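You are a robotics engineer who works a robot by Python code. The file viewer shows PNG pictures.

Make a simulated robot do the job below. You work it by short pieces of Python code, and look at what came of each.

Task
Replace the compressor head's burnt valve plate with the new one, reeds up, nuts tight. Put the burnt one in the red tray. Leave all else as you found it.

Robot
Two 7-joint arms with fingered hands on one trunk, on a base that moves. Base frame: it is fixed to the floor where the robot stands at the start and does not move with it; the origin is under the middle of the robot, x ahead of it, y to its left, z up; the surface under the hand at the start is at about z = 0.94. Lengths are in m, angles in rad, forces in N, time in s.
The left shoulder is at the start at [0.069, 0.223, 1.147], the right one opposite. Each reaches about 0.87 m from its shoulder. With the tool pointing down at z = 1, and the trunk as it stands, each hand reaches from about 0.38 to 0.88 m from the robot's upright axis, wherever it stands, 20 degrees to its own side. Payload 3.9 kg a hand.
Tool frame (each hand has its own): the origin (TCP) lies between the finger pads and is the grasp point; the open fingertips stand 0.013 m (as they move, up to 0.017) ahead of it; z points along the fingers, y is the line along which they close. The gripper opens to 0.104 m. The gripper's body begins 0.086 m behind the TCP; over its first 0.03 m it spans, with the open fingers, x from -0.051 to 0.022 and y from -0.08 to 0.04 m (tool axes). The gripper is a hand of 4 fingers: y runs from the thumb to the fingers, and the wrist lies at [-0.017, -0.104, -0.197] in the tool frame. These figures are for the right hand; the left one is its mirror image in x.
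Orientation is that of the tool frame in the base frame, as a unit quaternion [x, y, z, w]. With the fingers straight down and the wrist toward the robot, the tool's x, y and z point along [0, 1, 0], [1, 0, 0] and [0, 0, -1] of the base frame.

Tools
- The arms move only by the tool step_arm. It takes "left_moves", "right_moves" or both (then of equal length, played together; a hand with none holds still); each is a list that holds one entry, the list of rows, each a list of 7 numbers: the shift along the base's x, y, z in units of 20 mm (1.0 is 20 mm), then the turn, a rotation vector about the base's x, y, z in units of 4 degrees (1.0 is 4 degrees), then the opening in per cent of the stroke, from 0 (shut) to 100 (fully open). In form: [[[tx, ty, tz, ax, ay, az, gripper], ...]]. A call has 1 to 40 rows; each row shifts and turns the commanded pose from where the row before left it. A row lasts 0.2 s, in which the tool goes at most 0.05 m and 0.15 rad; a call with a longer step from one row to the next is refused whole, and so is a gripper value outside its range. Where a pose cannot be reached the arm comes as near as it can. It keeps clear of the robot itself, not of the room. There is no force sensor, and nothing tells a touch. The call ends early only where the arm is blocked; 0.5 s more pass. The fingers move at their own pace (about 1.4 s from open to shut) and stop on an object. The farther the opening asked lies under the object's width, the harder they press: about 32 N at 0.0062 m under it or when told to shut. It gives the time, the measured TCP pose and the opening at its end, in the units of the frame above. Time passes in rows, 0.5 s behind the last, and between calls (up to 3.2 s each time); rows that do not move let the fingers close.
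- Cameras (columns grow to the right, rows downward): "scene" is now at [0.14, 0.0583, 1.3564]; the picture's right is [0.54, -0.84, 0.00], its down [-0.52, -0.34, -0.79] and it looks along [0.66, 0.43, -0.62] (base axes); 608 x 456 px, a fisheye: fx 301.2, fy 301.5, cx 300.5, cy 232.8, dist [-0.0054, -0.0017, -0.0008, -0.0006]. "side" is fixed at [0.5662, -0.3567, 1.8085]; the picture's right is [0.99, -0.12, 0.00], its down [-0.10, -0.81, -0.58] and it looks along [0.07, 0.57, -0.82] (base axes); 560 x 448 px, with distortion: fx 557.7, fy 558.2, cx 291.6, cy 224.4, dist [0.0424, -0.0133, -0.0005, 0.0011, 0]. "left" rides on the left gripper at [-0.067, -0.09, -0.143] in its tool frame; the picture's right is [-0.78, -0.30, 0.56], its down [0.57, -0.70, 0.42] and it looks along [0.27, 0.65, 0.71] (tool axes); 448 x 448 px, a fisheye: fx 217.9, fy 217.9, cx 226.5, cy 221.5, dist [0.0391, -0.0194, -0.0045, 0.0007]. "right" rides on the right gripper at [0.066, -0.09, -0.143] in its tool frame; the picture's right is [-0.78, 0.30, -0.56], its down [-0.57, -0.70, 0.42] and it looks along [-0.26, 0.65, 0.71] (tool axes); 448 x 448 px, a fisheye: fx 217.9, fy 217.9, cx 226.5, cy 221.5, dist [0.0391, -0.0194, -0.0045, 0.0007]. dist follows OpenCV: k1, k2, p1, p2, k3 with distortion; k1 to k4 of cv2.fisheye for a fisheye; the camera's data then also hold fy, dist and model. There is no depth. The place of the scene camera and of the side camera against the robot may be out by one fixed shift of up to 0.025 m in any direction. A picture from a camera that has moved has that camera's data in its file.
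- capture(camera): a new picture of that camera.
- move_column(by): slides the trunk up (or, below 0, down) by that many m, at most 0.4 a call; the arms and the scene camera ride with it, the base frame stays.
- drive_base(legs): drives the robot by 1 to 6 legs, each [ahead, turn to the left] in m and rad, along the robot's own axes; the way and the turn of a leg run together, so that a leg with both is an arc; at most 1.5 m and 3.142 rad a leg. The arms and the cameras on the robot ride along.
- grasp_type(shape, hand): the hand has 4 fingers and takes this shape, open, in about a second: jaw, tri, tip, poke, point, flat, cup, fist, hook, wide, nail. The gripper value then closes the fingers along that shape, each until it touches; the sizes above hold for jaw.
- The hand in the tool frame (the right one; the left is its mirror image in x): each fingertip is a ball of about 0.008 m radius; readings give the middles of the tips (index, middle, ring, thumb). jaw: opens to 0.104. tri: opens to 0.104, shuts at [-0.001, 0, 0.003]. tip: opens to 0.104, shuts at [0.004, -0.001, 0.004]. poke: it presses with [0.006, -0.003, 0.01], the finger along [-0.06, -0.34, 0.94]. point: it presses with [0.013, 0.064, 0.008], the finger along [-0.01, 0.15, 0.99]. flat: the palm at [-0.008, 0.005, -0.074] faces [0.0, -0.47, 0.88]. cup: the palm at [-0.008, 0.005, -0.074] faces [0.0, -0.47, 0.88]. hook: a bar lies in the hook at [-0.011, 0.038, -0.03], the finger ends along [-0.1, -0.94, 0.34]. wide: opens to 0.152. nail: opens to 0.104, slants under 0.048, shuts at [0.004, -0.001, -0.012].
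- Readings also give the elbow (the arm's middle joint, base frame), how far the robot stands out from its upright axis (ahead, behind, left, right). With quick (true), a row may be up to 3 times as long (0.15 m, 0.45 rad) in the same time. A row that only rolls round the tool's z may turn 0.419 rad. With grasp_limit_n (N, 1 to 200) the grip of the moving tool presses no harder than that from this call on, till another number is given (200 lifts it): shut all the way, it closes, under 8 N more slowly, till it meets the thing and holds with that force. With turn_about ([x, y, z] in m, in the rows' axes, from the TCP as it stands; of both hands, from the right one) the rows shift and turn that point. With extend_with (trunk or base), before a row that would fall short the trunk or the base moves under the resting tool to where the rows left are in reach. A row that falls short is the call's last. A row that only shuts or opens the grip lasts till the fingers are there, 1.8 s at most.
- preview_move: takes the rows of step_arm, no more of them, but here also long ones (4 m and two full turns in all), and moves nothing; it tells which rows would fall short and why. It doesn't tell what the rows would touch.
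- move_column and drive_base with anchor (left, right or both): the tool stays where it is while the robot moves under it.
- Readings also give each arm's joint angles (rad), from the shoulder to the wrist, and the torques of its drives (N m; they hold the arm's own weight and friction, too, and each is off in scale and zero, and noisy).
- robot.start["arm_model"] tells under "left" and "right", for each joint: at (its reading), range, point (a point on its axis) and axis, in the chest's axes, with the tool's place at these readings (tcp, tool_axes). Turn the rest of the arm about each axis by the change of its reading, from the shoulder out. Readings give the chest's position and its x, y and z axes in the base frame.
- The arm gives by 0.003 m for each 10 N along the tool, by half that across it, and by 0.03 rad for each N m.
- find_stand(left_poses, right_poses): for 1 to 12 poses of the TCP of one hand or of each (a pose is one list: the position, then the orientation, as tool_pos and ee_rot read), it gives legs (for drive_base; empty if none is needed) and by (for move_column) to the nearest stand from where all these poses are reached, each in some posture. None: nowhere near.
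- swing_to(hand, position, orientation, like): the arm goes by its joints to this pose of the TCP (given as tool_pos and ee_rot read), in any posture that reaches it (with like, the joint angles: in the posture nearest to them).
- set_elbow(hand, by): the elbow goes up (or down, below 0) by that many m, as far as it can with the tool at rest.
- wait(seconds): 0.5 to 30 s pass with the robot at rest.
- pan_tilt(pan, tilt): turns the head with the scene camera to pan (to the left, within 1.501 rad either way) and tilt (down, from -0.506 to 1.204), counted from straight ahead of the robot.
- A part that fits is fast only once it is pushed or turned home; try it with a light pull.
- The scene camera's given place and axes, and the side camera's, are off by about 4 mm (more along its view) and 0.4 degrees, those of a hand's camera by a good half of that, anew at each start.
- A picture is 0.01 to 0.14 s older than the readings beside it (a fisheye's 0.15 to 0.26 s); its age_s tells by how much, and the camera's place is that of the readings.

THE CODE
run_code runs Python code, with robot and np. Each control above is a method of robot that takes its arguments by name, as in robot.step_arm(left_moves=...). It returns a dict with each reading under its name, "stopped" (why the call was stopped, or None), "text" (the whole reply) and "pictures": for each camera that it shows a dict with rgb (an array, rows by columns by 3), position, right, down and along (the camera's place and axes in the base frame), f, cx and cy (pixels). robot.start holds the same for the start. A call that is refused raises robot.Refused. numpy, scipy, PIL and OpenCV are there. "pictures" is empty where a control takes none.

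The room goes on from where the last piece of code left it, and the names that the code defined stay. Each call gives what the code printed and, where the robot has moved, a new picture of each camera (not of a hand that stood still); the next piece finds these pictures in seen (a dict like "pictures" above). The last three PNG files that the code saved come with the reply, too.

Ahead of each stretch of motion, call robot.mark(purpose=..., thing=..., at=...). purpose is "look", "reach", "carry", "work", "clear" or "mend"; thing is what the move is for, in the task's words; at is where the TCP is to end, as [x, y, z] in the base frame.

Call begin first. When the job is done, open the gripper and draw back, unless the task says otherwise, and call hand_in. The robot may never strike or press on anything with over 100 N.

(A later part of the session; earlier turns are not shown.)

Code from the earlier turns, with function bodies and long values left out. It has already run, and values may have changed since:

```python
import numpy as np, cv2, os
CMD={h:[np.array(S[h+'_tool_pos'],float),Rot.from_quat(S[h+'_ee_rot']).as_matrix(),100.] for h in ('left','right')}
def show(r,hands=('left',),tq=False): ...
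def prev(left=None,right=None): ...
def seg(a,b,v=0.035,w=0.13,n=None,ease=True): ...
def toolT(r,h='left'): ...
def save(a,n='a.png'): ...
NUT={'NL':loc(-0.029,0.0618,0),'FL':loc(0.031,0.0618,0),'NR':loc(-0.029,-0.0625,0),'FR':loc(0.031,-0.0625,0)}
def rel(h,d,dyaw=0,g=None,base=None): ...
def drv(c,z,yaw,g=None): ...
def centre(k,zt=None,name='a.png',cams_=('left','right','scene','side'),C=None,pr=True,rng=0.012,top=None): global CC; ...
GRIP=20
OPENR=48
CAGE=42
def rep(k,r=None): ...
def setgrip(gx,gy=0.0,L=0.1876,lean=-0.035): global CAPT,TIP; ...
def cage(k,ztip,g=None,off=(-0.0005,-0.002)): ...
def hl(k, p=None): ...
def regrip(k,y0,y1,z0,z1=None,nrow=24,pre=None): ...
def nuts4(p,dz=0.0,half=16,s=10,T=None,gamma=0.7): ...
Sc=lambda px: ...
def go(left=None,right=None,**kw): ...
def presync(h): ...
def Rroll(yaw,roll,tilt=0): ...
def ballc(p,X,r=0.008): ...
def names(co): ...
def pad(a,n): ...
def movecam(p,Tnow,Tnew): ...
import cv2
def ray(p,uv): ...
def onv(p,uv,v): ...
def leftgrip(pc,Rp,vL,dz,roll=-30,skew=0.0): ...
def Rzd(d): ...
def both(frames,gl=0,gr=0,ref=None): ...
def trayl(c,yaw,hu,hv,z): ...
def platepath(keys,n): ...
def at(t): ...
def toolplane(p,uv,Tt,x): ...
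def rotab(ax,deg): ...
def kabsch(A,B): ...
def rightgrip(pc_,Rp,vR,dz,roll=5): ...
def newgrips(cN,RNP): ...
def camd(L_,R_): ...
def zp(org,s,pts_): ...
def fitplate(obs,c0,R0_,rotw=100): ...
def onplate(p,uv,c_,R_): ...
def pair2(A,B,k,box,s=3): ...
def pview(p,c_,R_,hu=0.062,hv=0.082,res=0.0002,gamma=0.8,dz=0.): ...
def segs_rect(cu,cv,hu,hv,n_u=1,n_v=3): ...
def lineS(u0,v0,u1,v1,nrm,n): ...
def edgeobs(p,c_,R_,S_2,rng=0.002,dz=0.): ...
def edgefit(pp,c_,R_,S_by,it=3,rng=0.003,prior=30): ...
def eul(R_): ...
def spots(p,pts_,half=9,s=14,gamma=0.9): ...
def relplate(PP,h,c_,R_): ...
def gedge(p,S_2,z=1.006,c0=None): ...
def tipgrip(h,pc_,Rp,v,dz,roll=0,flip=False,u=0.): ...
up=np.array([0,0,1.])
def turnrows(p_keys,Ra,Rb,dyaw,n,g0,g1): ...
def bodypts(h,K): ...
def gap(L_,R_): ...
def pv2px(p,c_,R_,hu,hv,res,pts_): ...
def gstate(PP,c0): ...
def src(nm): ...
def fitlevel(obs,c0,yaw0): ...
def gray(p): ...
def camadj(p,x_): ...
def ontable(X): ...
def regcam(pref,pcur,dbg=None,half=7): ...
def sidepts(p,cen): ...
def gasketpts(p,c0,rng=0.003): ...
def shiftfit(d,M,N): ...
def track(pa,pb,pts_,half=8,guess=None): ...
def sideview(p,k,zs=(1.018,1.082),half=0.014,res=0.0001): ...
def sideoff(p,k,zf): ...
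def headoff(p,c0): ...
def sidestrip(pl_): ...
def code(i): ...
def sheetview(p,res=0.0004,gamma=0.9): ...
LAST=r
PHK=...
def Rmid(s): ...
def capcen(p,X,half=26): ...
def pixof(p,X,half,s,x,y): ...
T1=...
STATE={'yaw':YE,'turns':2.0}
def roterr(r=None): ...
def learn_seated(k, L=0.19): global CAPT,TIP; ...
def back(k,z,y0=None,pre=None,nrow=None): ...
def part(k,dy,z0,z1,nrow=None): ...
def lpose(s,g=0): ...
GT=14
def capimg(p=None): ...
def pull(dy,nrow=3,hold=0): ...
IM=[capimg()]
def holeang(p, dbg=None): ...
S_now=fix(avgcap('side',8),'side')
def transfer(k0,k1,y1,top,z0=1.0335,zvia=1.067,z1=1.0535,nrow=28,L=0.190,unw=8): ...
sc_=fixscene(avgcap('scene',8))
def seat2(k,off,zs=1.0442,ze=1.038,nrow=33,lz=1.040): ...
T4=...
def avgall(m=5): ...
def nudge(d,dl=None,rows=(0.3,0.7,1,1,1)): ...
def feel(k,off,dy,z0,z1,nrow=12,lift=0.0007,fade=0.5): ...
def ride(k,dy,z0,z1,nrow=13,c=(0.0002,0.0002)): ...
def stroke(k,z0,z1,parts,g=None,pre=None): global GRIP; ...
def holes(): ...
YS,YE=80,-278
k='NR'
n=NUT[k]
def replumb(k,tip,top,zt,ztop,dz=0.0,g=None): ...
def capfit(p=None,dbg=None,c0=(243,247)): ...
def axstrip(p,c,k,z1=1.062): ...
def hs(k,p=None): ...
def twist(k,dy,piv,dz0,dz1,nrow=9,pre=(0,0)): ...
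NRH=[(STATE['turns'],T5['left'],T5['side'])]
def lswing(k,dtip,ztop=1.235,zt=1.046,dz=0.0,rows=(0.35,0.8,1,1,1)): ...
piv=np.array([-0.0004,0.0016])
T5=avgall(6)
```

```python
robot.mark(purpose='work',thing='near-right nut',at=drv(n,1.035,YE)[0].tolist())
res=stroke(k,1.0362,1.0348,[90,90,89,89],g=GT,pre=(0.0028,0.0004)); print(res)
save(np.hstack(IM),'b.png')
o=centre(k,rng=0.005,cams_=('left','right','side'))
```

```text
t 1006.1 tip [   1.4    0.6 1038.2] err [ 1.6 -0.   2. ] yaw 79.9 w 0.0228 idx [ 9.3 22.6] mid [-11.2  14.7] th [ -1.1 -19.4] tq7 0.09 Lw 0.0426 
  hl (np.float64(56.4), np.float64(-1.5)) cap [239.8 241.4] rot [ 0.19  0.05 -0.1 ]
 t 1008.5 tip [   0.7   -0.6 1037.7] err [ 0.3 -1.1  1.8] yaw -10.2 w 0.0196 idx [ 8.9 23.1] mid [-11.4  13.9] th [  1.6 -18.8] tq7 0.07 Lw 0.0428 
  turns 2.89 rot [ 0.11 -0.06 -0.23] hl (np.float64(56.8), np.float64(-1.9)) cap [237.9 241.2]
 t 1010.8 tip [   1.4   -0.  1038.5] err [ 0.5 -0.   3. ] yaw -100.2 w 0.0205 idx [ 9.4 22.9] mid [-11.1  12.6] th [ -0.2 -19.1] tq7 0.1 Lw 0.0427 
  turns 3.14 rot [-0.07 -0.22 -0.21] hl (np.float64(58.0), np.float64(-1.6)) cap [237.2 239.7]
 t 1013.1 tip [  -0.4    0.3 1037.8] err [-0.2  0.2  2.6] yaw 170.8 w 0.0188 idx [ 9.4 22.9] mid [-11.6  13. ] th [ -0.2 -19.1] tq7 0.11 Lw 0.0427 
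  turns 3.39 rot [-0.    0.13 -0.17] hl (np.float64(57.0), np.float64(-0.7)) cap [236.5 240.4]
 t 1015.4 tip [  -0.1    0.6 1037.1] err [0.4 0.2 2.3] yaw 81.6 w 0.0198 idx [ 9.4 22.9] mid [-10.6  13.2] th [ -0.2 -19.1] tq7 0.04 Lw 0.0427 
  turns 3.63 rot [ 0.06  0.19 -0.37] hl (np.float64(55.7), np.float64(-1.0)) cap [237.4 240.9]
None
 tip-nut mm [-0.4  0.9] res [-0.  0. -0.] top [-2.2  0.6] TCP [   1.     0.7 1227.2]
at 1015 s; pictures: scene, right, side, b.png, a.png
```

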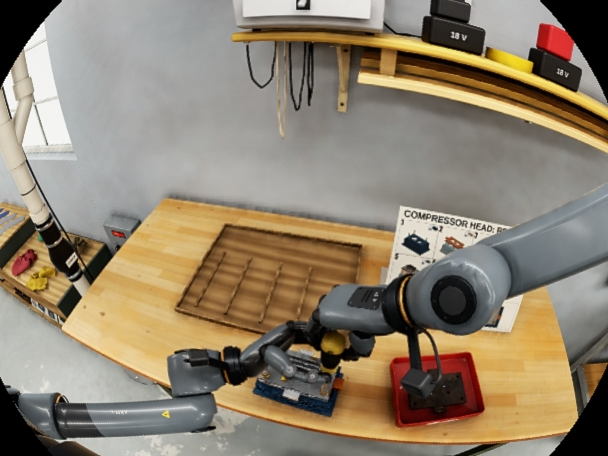

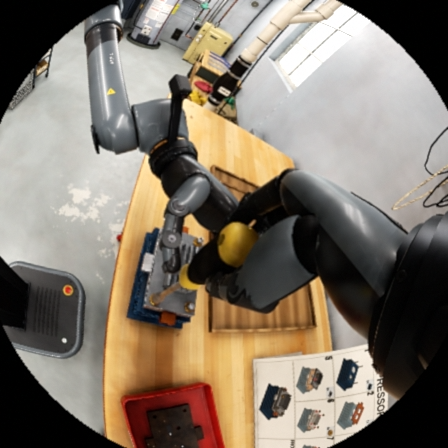

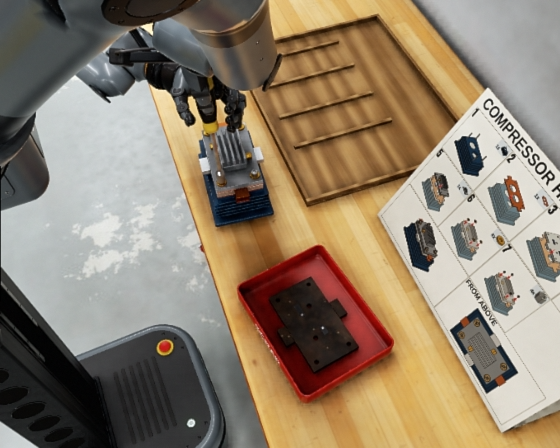

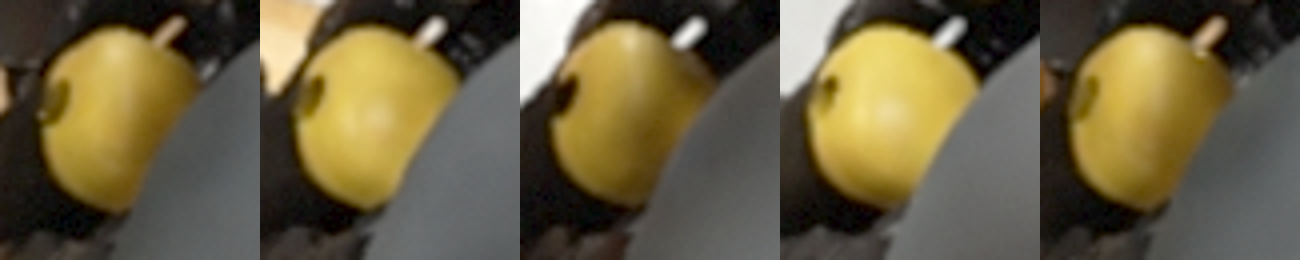

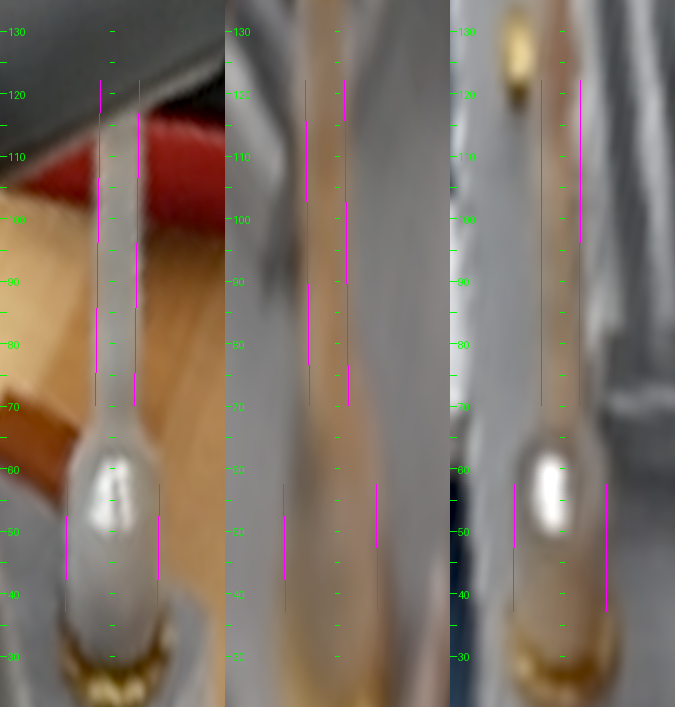

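```python
CMD['right'][0]=CMD['right'][0]+[0.0003,0,0.0019]
GX0=-0.0005
def back(k,z,y0=None,pre=None,nrow=None):
    y0=YS if y0 is None else y0; yf=STATE['yaw']
    setgrip(GX0,L=0.190)
    r=regrip(k,yf,y0,z,z,pre=pre,nrow=nrow or max(6,int(np.ceil(abs(y0-yf)/15)))); STATE['yaw']=y0; rep(k)
    print('  hl',hl(k),'cap',np.round(learn_seated(k)[0],1),'rot',np.round(roterr(),2))
    return not r['stopped'] and 0.018<r['right_width']<0.029
GX0=-0.0022
robot.mark(purpose='work',thing='near-right nut',at=drv(n,1.035,YE)[0].tolist())
res=stroke(k,1.0358,1.0350,[75,75,70,70,68],g=GT,pre=(0.0025,-0.0003)); print(res)
save(np.hstack(IM),'b.png')
o=centre(k,rng=0.005,cams_=('left','side'))
```

```text
t 1025.8 tip [  -0.3   -0.3 1036.6] err [-0.2 -0.5  0.8] yaw 80.0 w 0.0259 idx [ 9.4 22.9] mid [-11.1  21. ] th [ -0.3 -18. ] tq7 0.09 Lw 0.042 
  hl (np.float64(55.3), np.float64(-1.3)) cap [242.2 242.8] rot [0.07 0.05 0.02]
 t 1027.7 tip [  -1.9   -0.4 1037. ] err [-1.4 -0.4  1.4] yaw 4.8 w 0.0241 idx [ 9.4 22.9] mid [-11.1  19.5] th [ -0.3 -18. ] tq7 0.0 Lw 0.042 
  turns 3.84 rot [-0.05  0.21 -0.22] hl (np.float64(56.9), np.float64(-1.8)) cap [242.2 242.5]
 t 1029.6 tip [  -0.3    0.8 1037. ] err [-0.1 -0.4  1.5] yaw -70.0 w 0.0237 idx [ 9.4 22.9] mid [-10.9  19.6] th [ -0.3 -18. ] tq7 0.08 Lw 0.0421 
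  turns 4.05 rot [0.3  0.1  0.04] hl (np.float64(58.2), np.float64(-1.3)) cap [241.2 241.5]
 t 1031.5 tip [  -0.7    0.4 1035.8] err [-1.3  0.4  0.5] yaw -140.2 w 0.0249 idx [ 9.4 22.9] mid [-10.9  19.6] th [ -0.3 -18. ] tq7 0.11 Lw 0.0421 
  turns 4.24 rot [-0.07 -0.13 -0.16] hl (np.float64(56.9), np.float64(-1.3)) cap [240.6 241. ]
 t 1033.4 tip [  -1.7   -1.6 1037.1] err [-1.2 -0.7  1.9] yaw 150.4 w 0.0208 idx [ 9.1 21.2] mid [-11.3  18.5] th [ -4.3 -18.8] tq7 0.36 Lw 0.0421 
  turns 4.44 rot [-0.32  0.19  0.42] hl (np.float64(56.4), np.float64(-1.2)) cap [242.1 244.5]
resists e 0.40 t7 0.36 th -4.3 dc [-0.2  1.8]
 tip-nut mm [-0.2  0.9] res [-0.  0.] top [-3.5 -2.3] TCP [  -2.2   -2.  1227.2]
at 1033 s; pictures: scene, right, side, b.png, a.png
```

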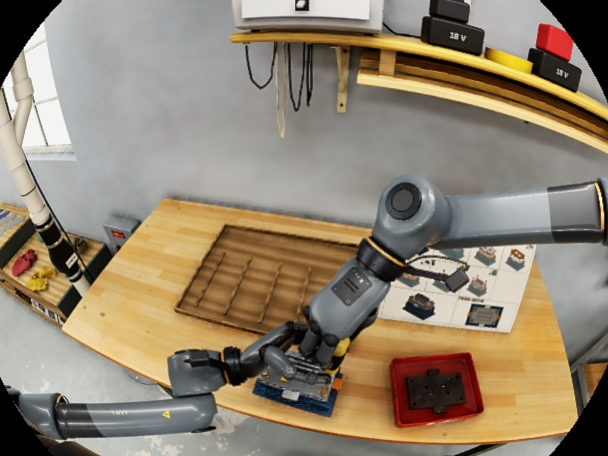

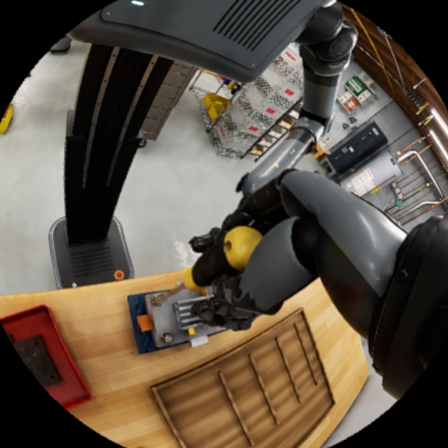

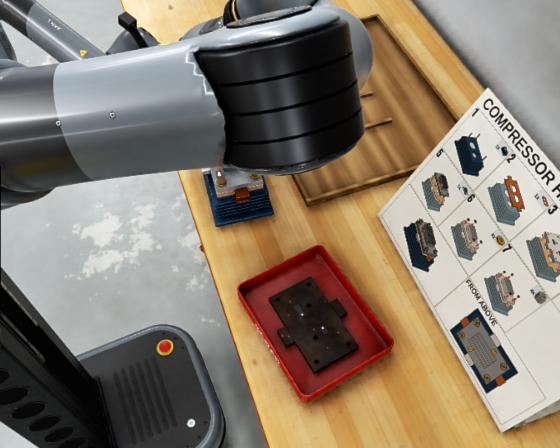

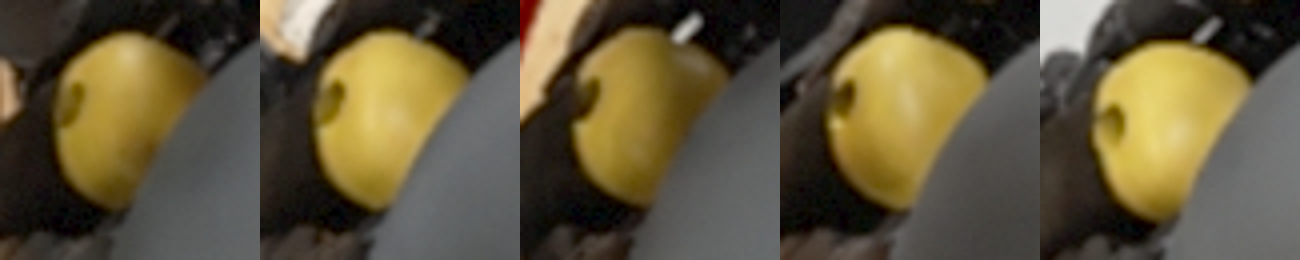

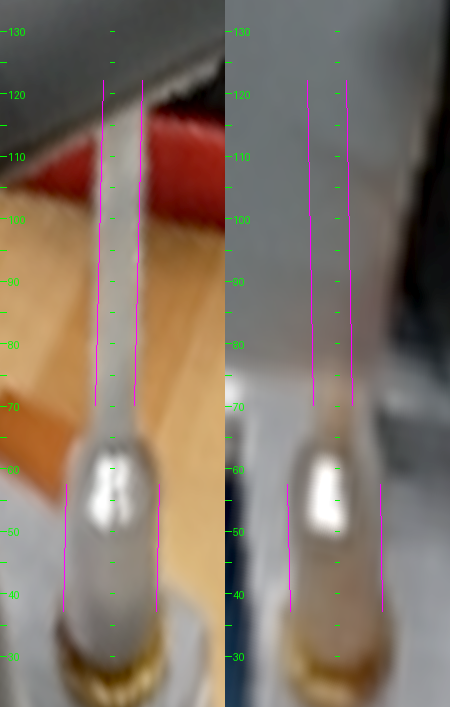

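```python
IM[:]=[capimg()]
r=pull(30,nrow=3); IM.append(capimg())
save(np.hstack([cv2.resize(i_,None,fx=1.4,fy=1.4,interpolation=cv2.INTER_CUBIC) for i_ in IM]),'a.png')
```

```text
t 1034.5 tip [  -0.4   -0.8 1036.7] err [ 0.2 -0.2  1.5] yaw 121.2 w 0.0201 idx [ 9.1 21.2] mid [-11.3  18.5] th [ -5.5 -17.8] tq7 0.86 Lw 0.0421 
   rot [-0.05  0.34  1.22] cap [243.  245.8] tq [1.44, -0.3, 0.86]
at 1034 s; pictures: scene, right, side, a.png
```

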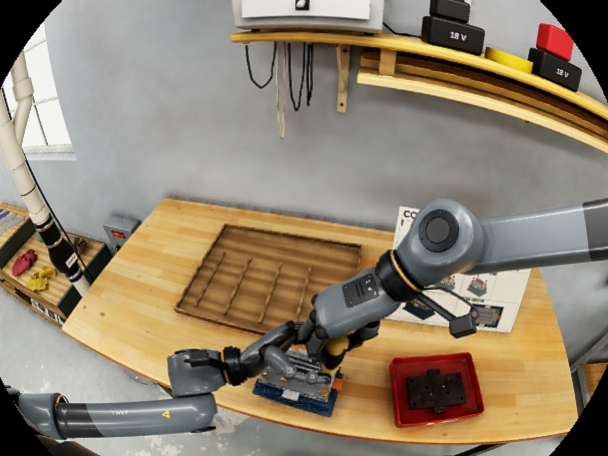

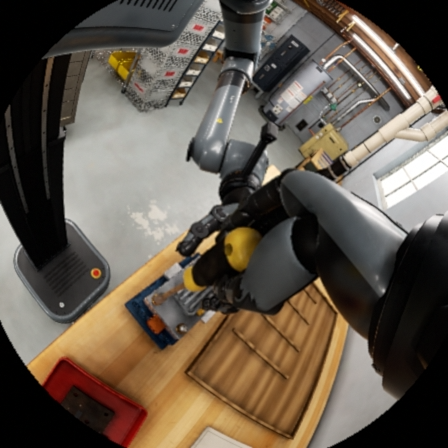

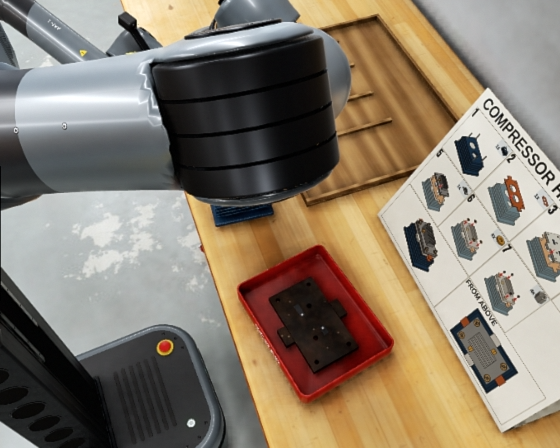

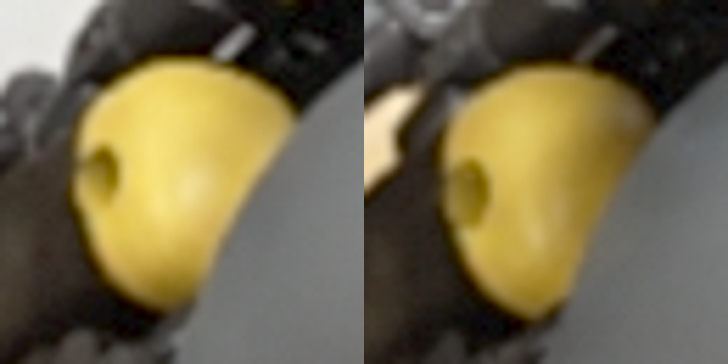

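```python
T5=avgall(3); o=centre(k,C=T5,rng=0.005,cams_=('left','right'),name=None); top_=centre.top
tp=toolT(LAST,'right')[0]-n; print(tp,top_)
YS,YE=80,-280
Lp,Rp=transfer('NR','FL',YS,(-0.0015,-0.0005),z0=1.035,zvia=1.068,z1=1.0495,nrow=27,unw=12)
Lp,Rp=Lp[:-6],Rp[:-6]; Lp+=[Lp[-1]]*2; Rp+=[Rp[-1]]*2
t_=prev(Lp,Rp); print(len(Rp),t_.split('\n')[0][:400]); assert t_.startswith('every row')
robot.mark(purpose='carry',thing='nut driver',at=Lp[-1][0].tolist())
r=go(left=Lp,right=Rp,quick=True); k='FL'; n=NUT[k]; STATE.update(yaw=YS,turns=0.0); rep(k); show(r,('left','right')); print(r['left_fingertips'])
T5=avgall(5); o=centre(k,C=T5,rng=0.012); print(hl(k),capfit())
save(np.vstack([nuts4(T5[c],half=12,s=13) for c in ('right','scene','side')]),'b.png')
```

```text
tip-nut mm [ 0.4 -0.4] res [-0. -0.] top [-3.6  2.1] TCP [  -1.    -1.3 1226.8]
[-0.001  -0.0013  1.2268] [-0.0036  0.0021]
34 every row is in reach
 t 1043.4 tip [   0.1   -0.9 1052.3] err [-0.1 -0.7  2.8] yaw 80.2 w 0.051 idx [10.7 32.2] mid [-10.8  32.5] th [  0.  -33.7] tq7 0.09 Lw 0.0225 
left pos [0.5613 0.4079 1.2029] err mm [-1.  -0.4 -1.6] yaw 4.9 rot err [ 0.01 -0.23 -0.07] w 0.0225 t 1043.4 stop None
right pos [0.5631 0.405  1.2424] err mm [-0.1 -0.7  2.8] yaw 80.2 rot err [-0.05 -0.05  0.24] w 0.051 t 1043.4 stop None
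[[-0.0073, 0.019, 0.0042], [0.0113, 0.0175, 0.004], [0.0316, 0.0134, 0.0006], [0.0002, -0.0207, 0.002]]
 tip-nut mm [-4.2  3.5] res [ 0.1 -0.1  0.1  0.1] top [-2.1 -2.5] TCP [  -0.6   -0.6 1242.4]
(np.float64(65.7), np.float64(0.2)) (array([238.9114, 250.5765]), np.float64(0.35286164422636596))
at 1043 s; pictures: scene, right, left, side, a.png, b.png
```

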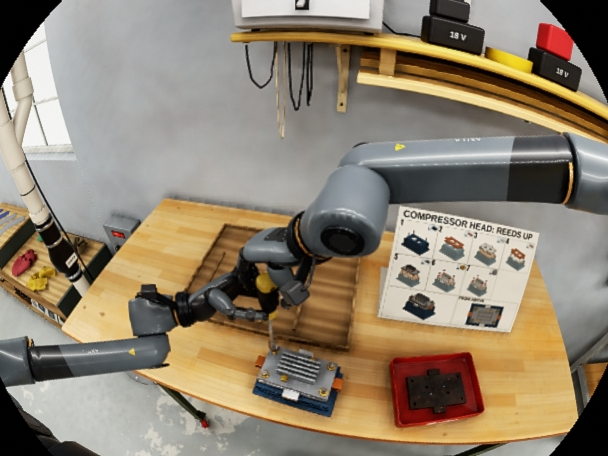

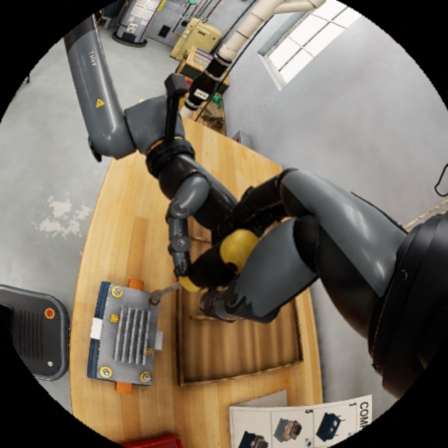

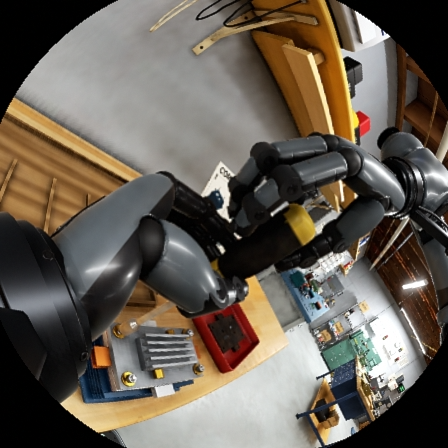

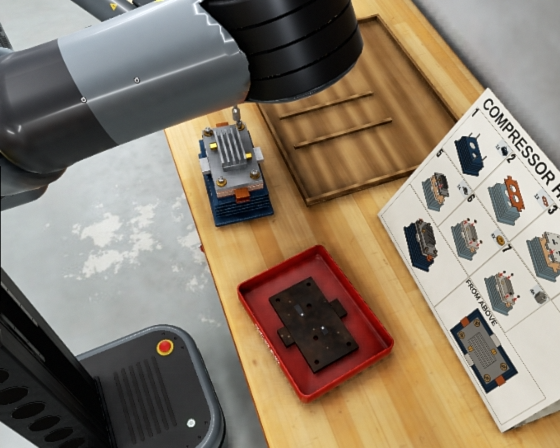

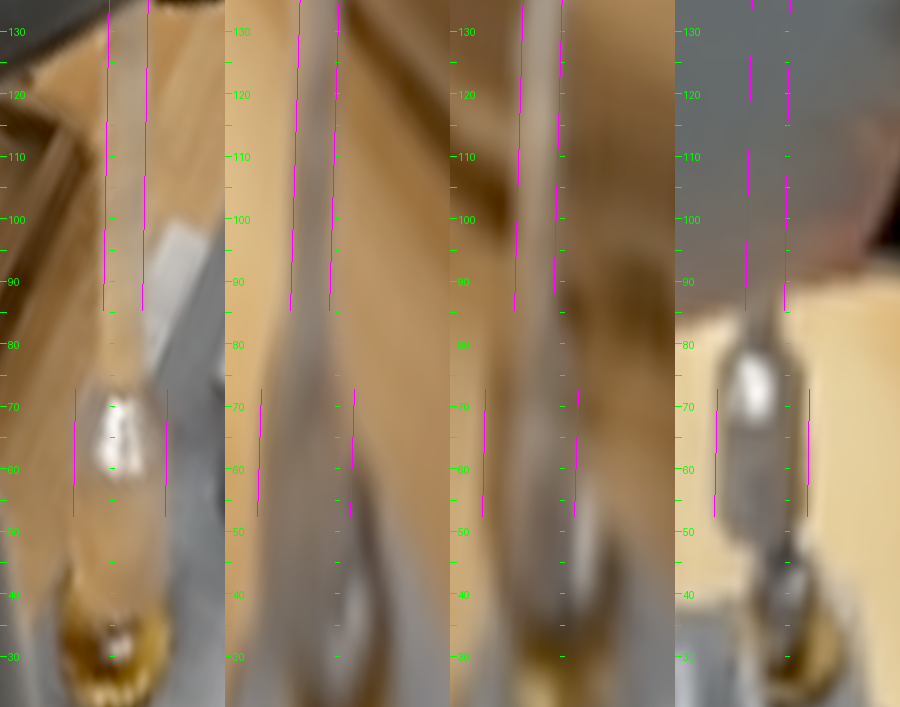

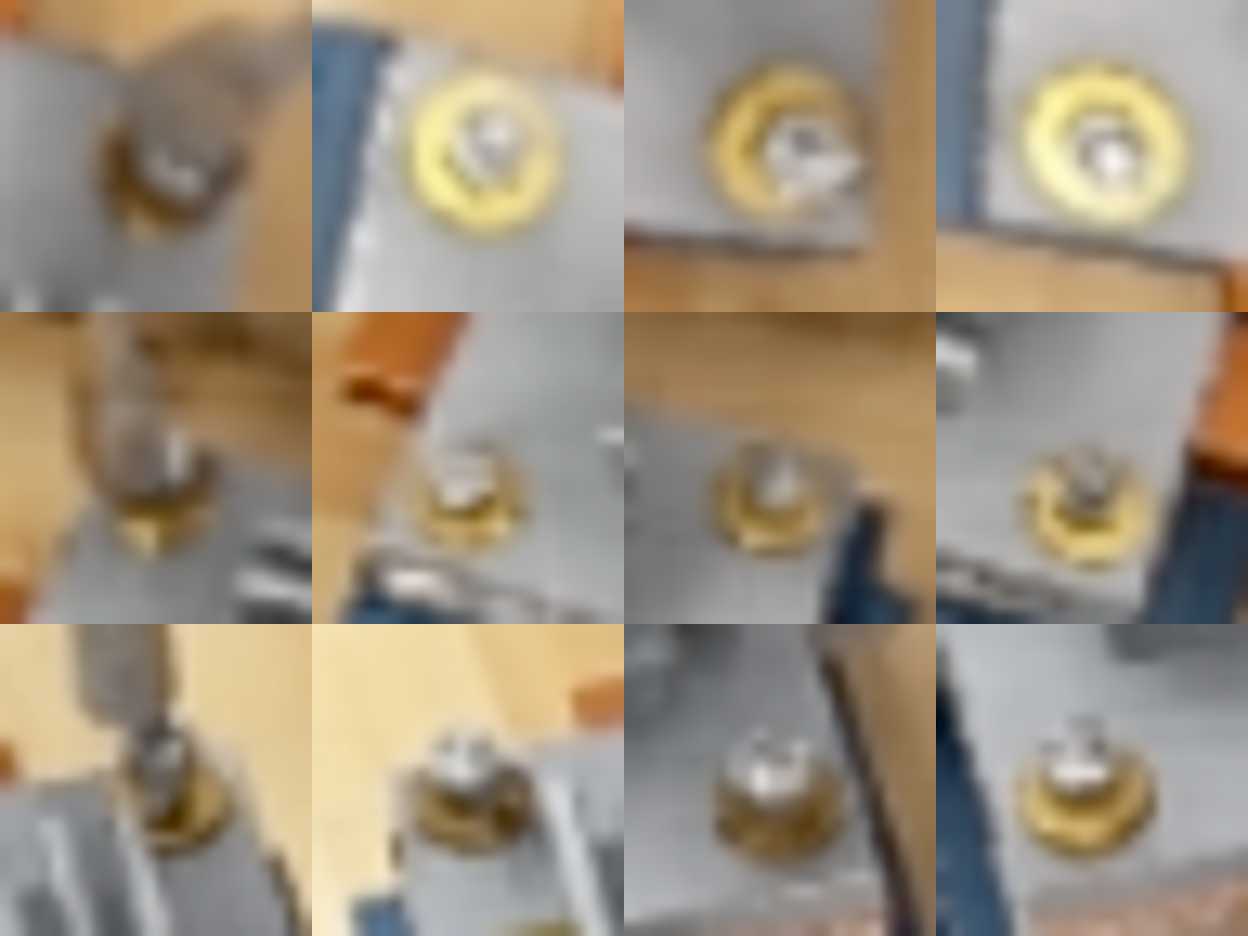

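```python
PP=((PHK['right'],'right'),(T1['left'],'left'),(S_now,'side'),(T4['side'],'side'),(sc_,'scene'),(T5['left'],'left'))
save(np.hstack([axstrip(p,c,'FL') for p,c in PP]),'a.png')
for p,c in PP:
    d=n-p['position']; e=np.cross(d,up); print(c,np.round(e[:2]/np.linalg.norm(e),2),round(-d[2]+1.04)if 0 else round((p['position'][2]-1.04)/np.linalg.norm(d[:2]),2))
print(hs(k,T5['side']))
```

```text
right [-0.73  0.69] 4.53
left [-0.62 -0.79] 1.03
side [1.   0.01] 0.99
side [1.   0.01] 0.99
scene [ 0.59 -0.81] 1.94
left [-0.8 -0.6] 1.32
(np.float64(73.0), np.float64(-5.2))
at 1043 s; pictures: a.png
```

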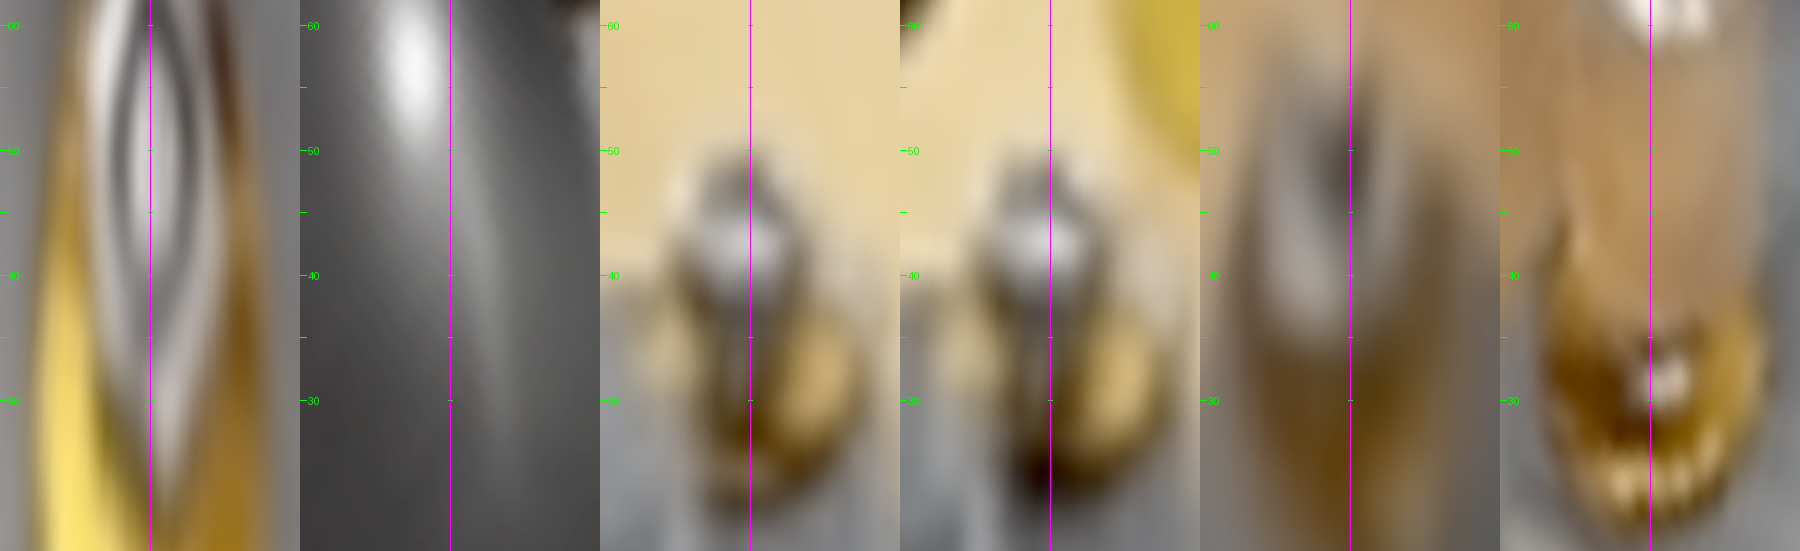

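```python
CMD['right'][0]=CMD['right'][0]+[0,-0.0004,0.0022]
rows=(0.3,0.75,1,1,1,1)
Lp=[(a+np.array([0.0012,0.0018,0])*s,b,c) for (a,b,c),s in zip(lswing(k,(0.0024,-0.0051),ztop=1.24,zt=1.05,dz=-0.0032,rows=rows),rows)]
setgrip(-0.0012,L=0.190); e=drv(n,1.0448,YS,OPENR); Rp=seg(tuple(CMD['right']),e,n=3)
robot.mark(purpose='reach',thing='far-left nut',at=Lp[-1][0].tolist())
r=go(left=Lp,right=Rp); show(r,('left','right'))
T5=avgall(5); o=centre(k,C=T5,rng=0.005); print(hl(k),hs(k,T5['side']),capfit())
```

```text
left pos [0.5631 0.4089 1.2005] err mm [-0.8 -0.3 -0.7] yaw 4.9 rot err [ 0.19 -0.02 -0.07] w 0.0225 t 1044.7 stop None
right pos [0.5622 0.4052 1.2348] err mm [-0.3 -0.6 -0.1] yaw 80.0 rot err [-0.27  0.08  0.02] w 0.051 t 1044.7 stop None
 tip-nut mm [-0.7  0.5] res [ 0.6  0.  -0.5  0.3] top [-1.7 -0.2] TCP [  -1.5   -0.4 1234.8]
(np.float64(67.4), np.float64(-0.8)) (np.float64(67.3), np.float64(-2.5)) (array([244.5914, 247.0131]), np.float64(0.31612416554207085))
at 1045 s; pictures: scene, right, side, a.png
```

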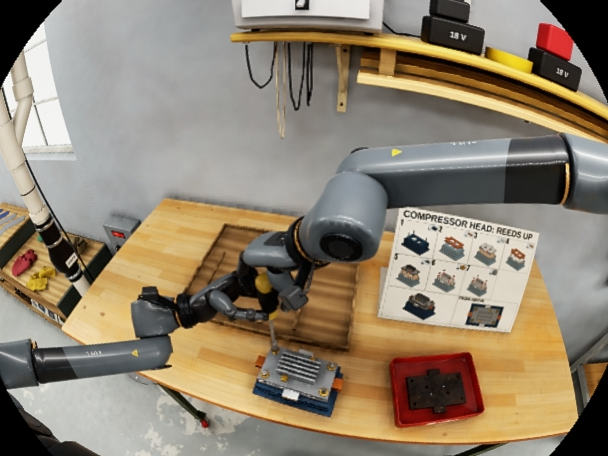

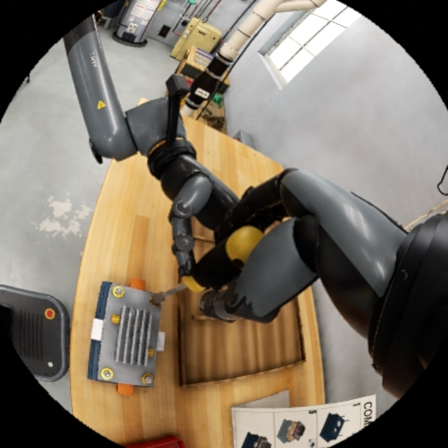

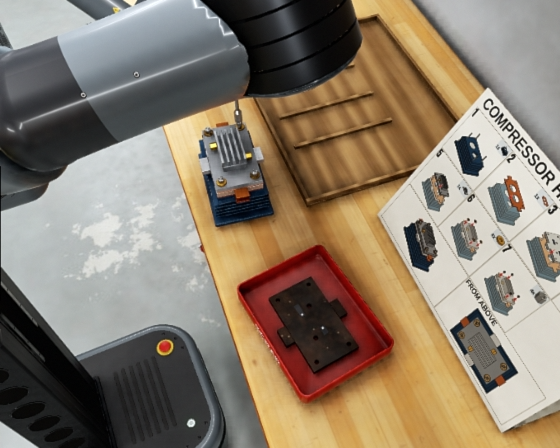

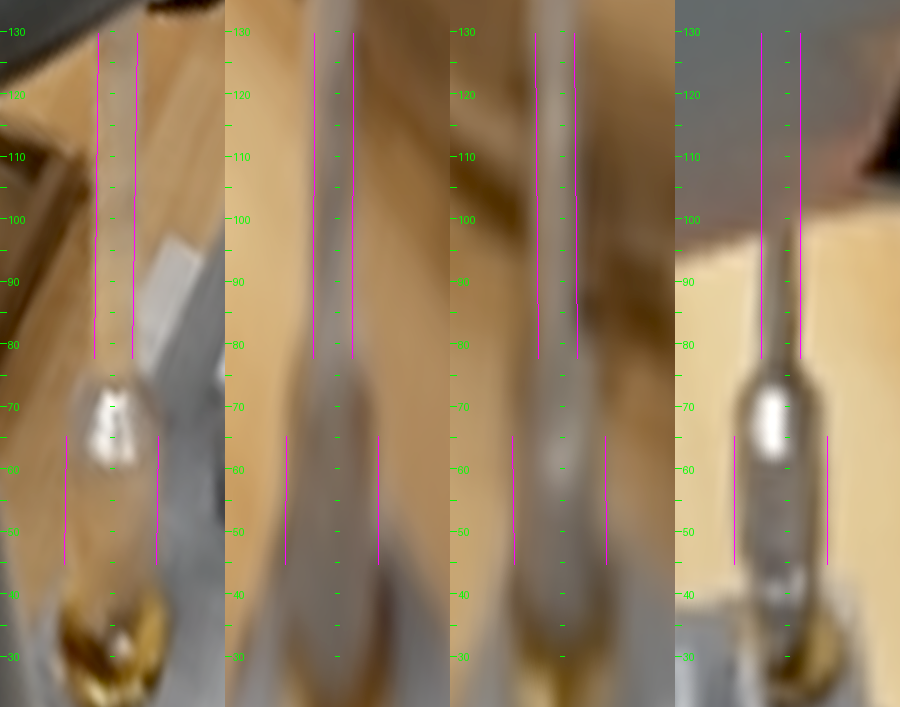

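```python
plc,Rlc,_=CMD['left']; p,R,_=CMD['right']; p=p+[0,0.0002,-0.0005]; dl=np.array([0,-0.0002,0])
Lp=[(plc+dl*s+up*z,Rlc,0) for s,z in ((0.8,-0.0008),(1,-0.002),(1,-0.003),(1,-0.0036))]; le=Lp[-1]; Lp+=[le]*4+[(le[0],Rlc,CAGE)]+seg((le[0],Rlc,CAGE),cage(k,1.040),n=2); Lp+=[Lp[-1]]
Rp=[(p,R,OPENR)]*3+[(p,R,OPENR-12)]+[(p,R,GRIP)]*3+[(p-up*0.0008,R,GRIP)]+[(p-up*0.0015,R,GRIP)]*4
robot.mark(purpose='work',thing='far-left nut',at=Rp[-1][0].tolist())
r=go(left=Lp,right=Rp); rep(k)
T5=avgall(5); o=centre(k,C=T5,rng=0.005); print(hl(k),hs(k,T5['side']),capfit())
```

```text
t 1050.1 tip [  -0.1   -1.  1044.6] err [-0.3 -0.6  1.8] yaw 80.0 w 0.0241 idx [ 7.7 18.4] mid [-10.9  17.8] th [  0.1 -23. ] tq7 0.05 Lw 0.0418 
 tip-nut mm [-0.6  0.8] res [ 0.7 -0.2 -0.2  0.4] top [-2.3 -1.8] TCP [  -1.5   -0.2 1234.7]
(np.float64(64.7), np.float64(-1.3)) (np.float64(66.3), np.float64(-2.7)) (array([243.5511, 251.2515]), np.float64(0.3406268753249296))
at 1050 s; pictures: scene, right, left, side, a.png
```

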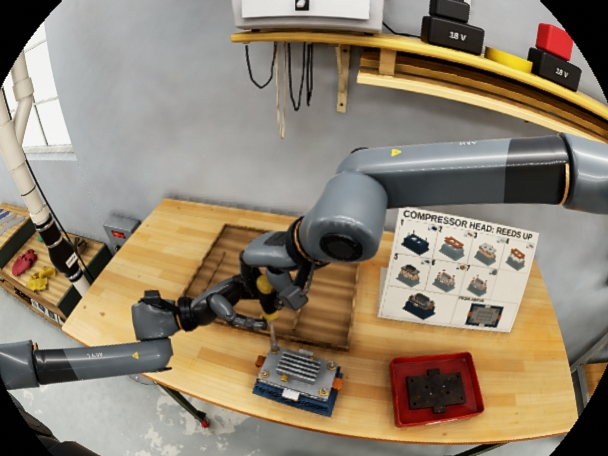

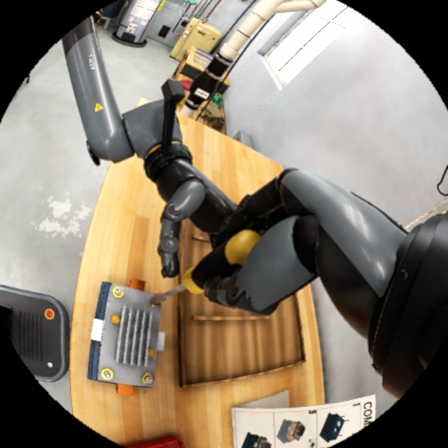

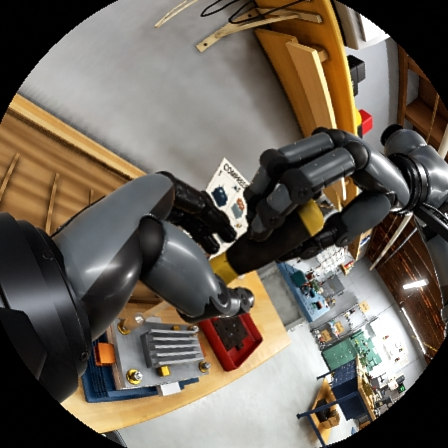

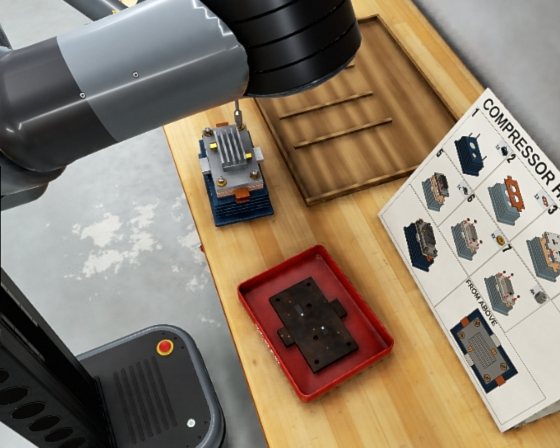

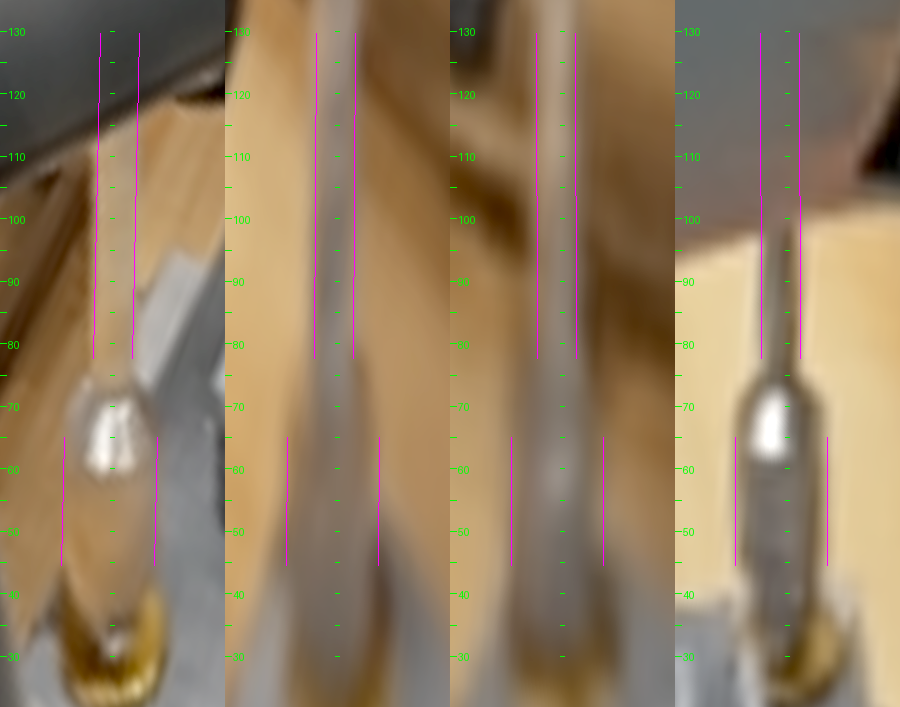

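```python
piv=np.array([-0.0005,0.0006])
robot.mark(purpose='work',thing='far-left nut',at=rel('right',[0,0,-0.002])[0].tolist())
r=twist(k,180,piv,0,-0.0012,nrow=18)
T5=avgall(4); o=centre(k,C=T5,rng=0.008,cams_=('left','side')); a_,b_=hl(k),hs(k,T5['side'])
if np.linalg.norm(o-[-0.0006,0.0002])<0.002:
    sunk=(a_[0]+b_[0])/2<63.8
    r=twist(k,180,piv,0,-0.004 if sunk else -0.0005,nrow=18)
    T5=avgall(4); o=centre(k,C=T5,rng=0.008)
```

```text
t 1054.2 tip [   1.2   -1.1 1043.1] err [-0.2 -1.7  1.5] yaw -100.1 w 0.0229 idx [ 7.7 18.4] mid [-11.1  15.8] th [  0.4 -22. ] tq7 -0.02 Lw 0.0418 
  turns 0.50 rot [-0.13 -0.74 -0.09] hl (np.float64(67.6), np.float64(-0.3)) hs (np.float64(64.2), np.float64(-1.1)) cap [244.2 248.9]
 tip-nut mm [-0.2  0.3] res [-0.  0.] top [-0.8  0.6] TCP [  -0.1   -0.9 1233.2]
 t 1058.3 tip [  -1.1   -0.8 1042.8] err [ 0.3 -0.6  1.7] yaw 79.8 w 0.0225 idx [ 7.8 18.8] mid [-11.1  15.8] th [ -0.1 -21.3] tq7 0.0 Lw 0.0418 
  turns 1.00 rot [-0.13  0.42 -0.21] hl (np.float64(64.2), np.float64(-1.2)) hs (np.float64(64.0), np.float64(-2.4)) cap [243.4 250.6]
 tip-nut mm [-0.7  0.5] res [ 0.6  0.  -0.6  0.3] top [-1.2 -0.7] TCP [  -0.9   -0.2 1232.9]
at 1058 s; pictures: scene, side, a.png
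```

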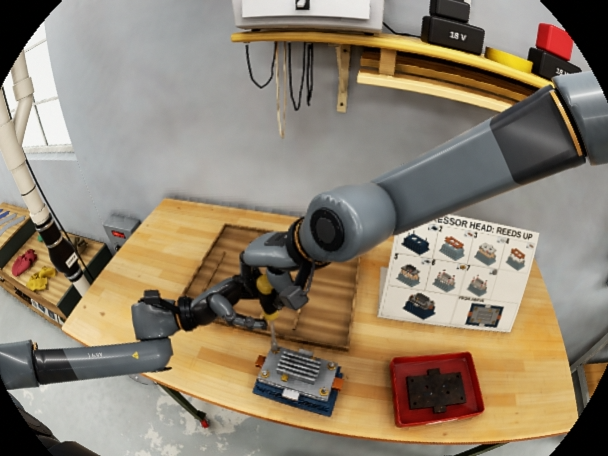

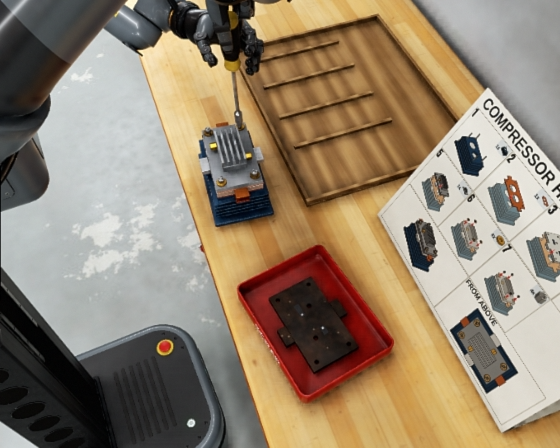

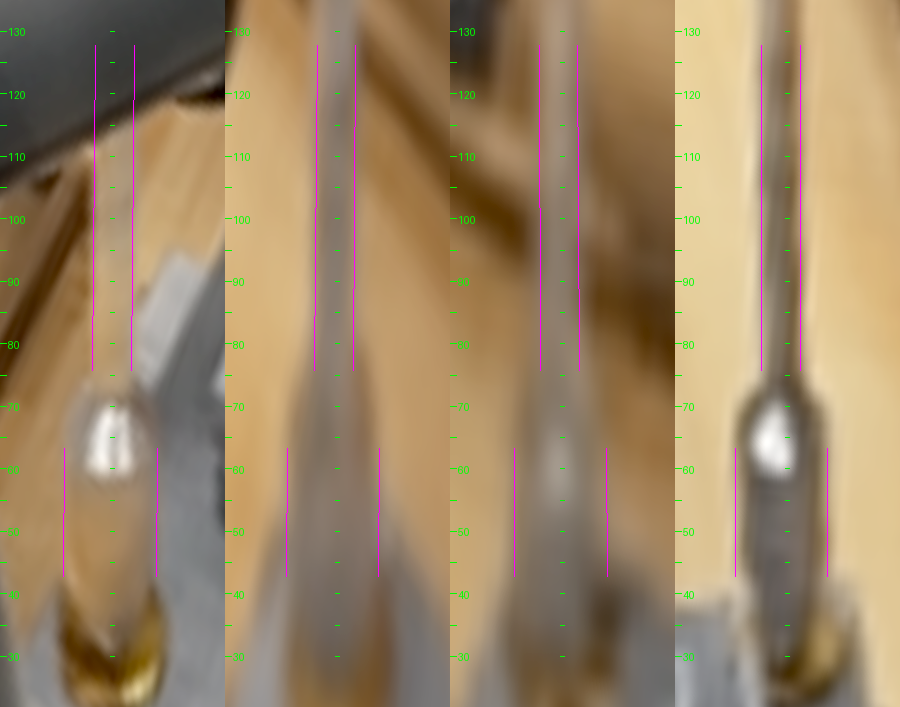

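```python
r=go(right=[rel('right',[0,0,-0.003*s]) for s in (0.3,0.7,1,1)]); rep(k); print(hl(k),hs(k),capfit())
```

```text
t 1059.5 tip [  -1.6    0.2 1043.4] err [-0.7 -0.3  5.3] yaw 79.8 w 0.0232 idx [ 8.6 19.1] mid [-10.5  16.2] th [ -0.1 -21.3] tq7 0.02 Lw 0.0418 
(np.float64(64.3), np.float64(-1.2)) (np.float64(64.2), np.float64(-2.5)) (array([243.8336, 249.8652]), np.float64(0.37958483493252465))
at 1060 s; pictures: scene, side
```

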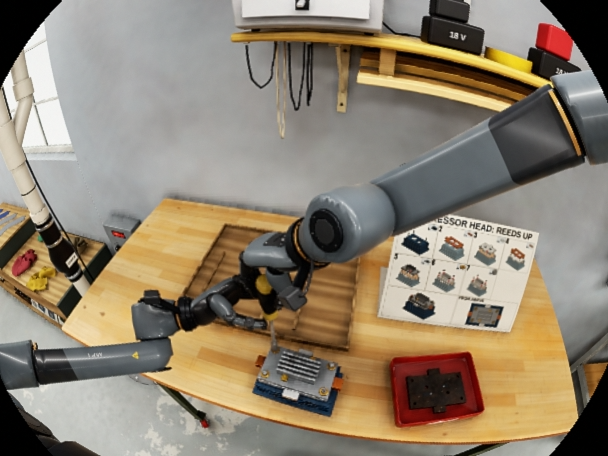

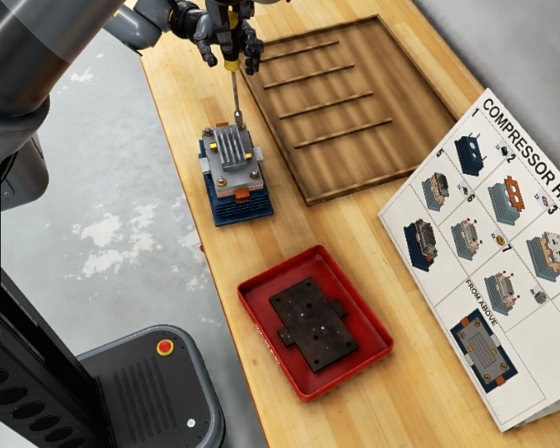

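```python
GX0=-0.0012
ok=back(k,1.0428)
T5=avgall(5); o=centre(k,C=T5,rng=0.005); print(hs(k,T5['side']))
```

```text
t 1069.8 tip [   0.5   -0.8 1043.6] err [-0.1 -1.   0.8] yaw 79.8 w 0.0239 idx [ 9.6 21.2] mid [-10.5  17.4] th [  0.3 -19.7] tq7 0.08 Lw 0.0432 
  hl (np.float64(63.5), np.float64(-0.7)) cap [242.2 247.7] rot [ 0.05 -0.17 -0.22]
 tip-nut mm [-0.3  0.2] res [ 0.5 -0.2 -0.   0.3] top [-1.9 -1.2] TCP [  -1.3   -0.8 1233.7]
(np.float64(60.9), np.float64(-0.9))
at 1070 s; pictures: scene, side, a.png
```

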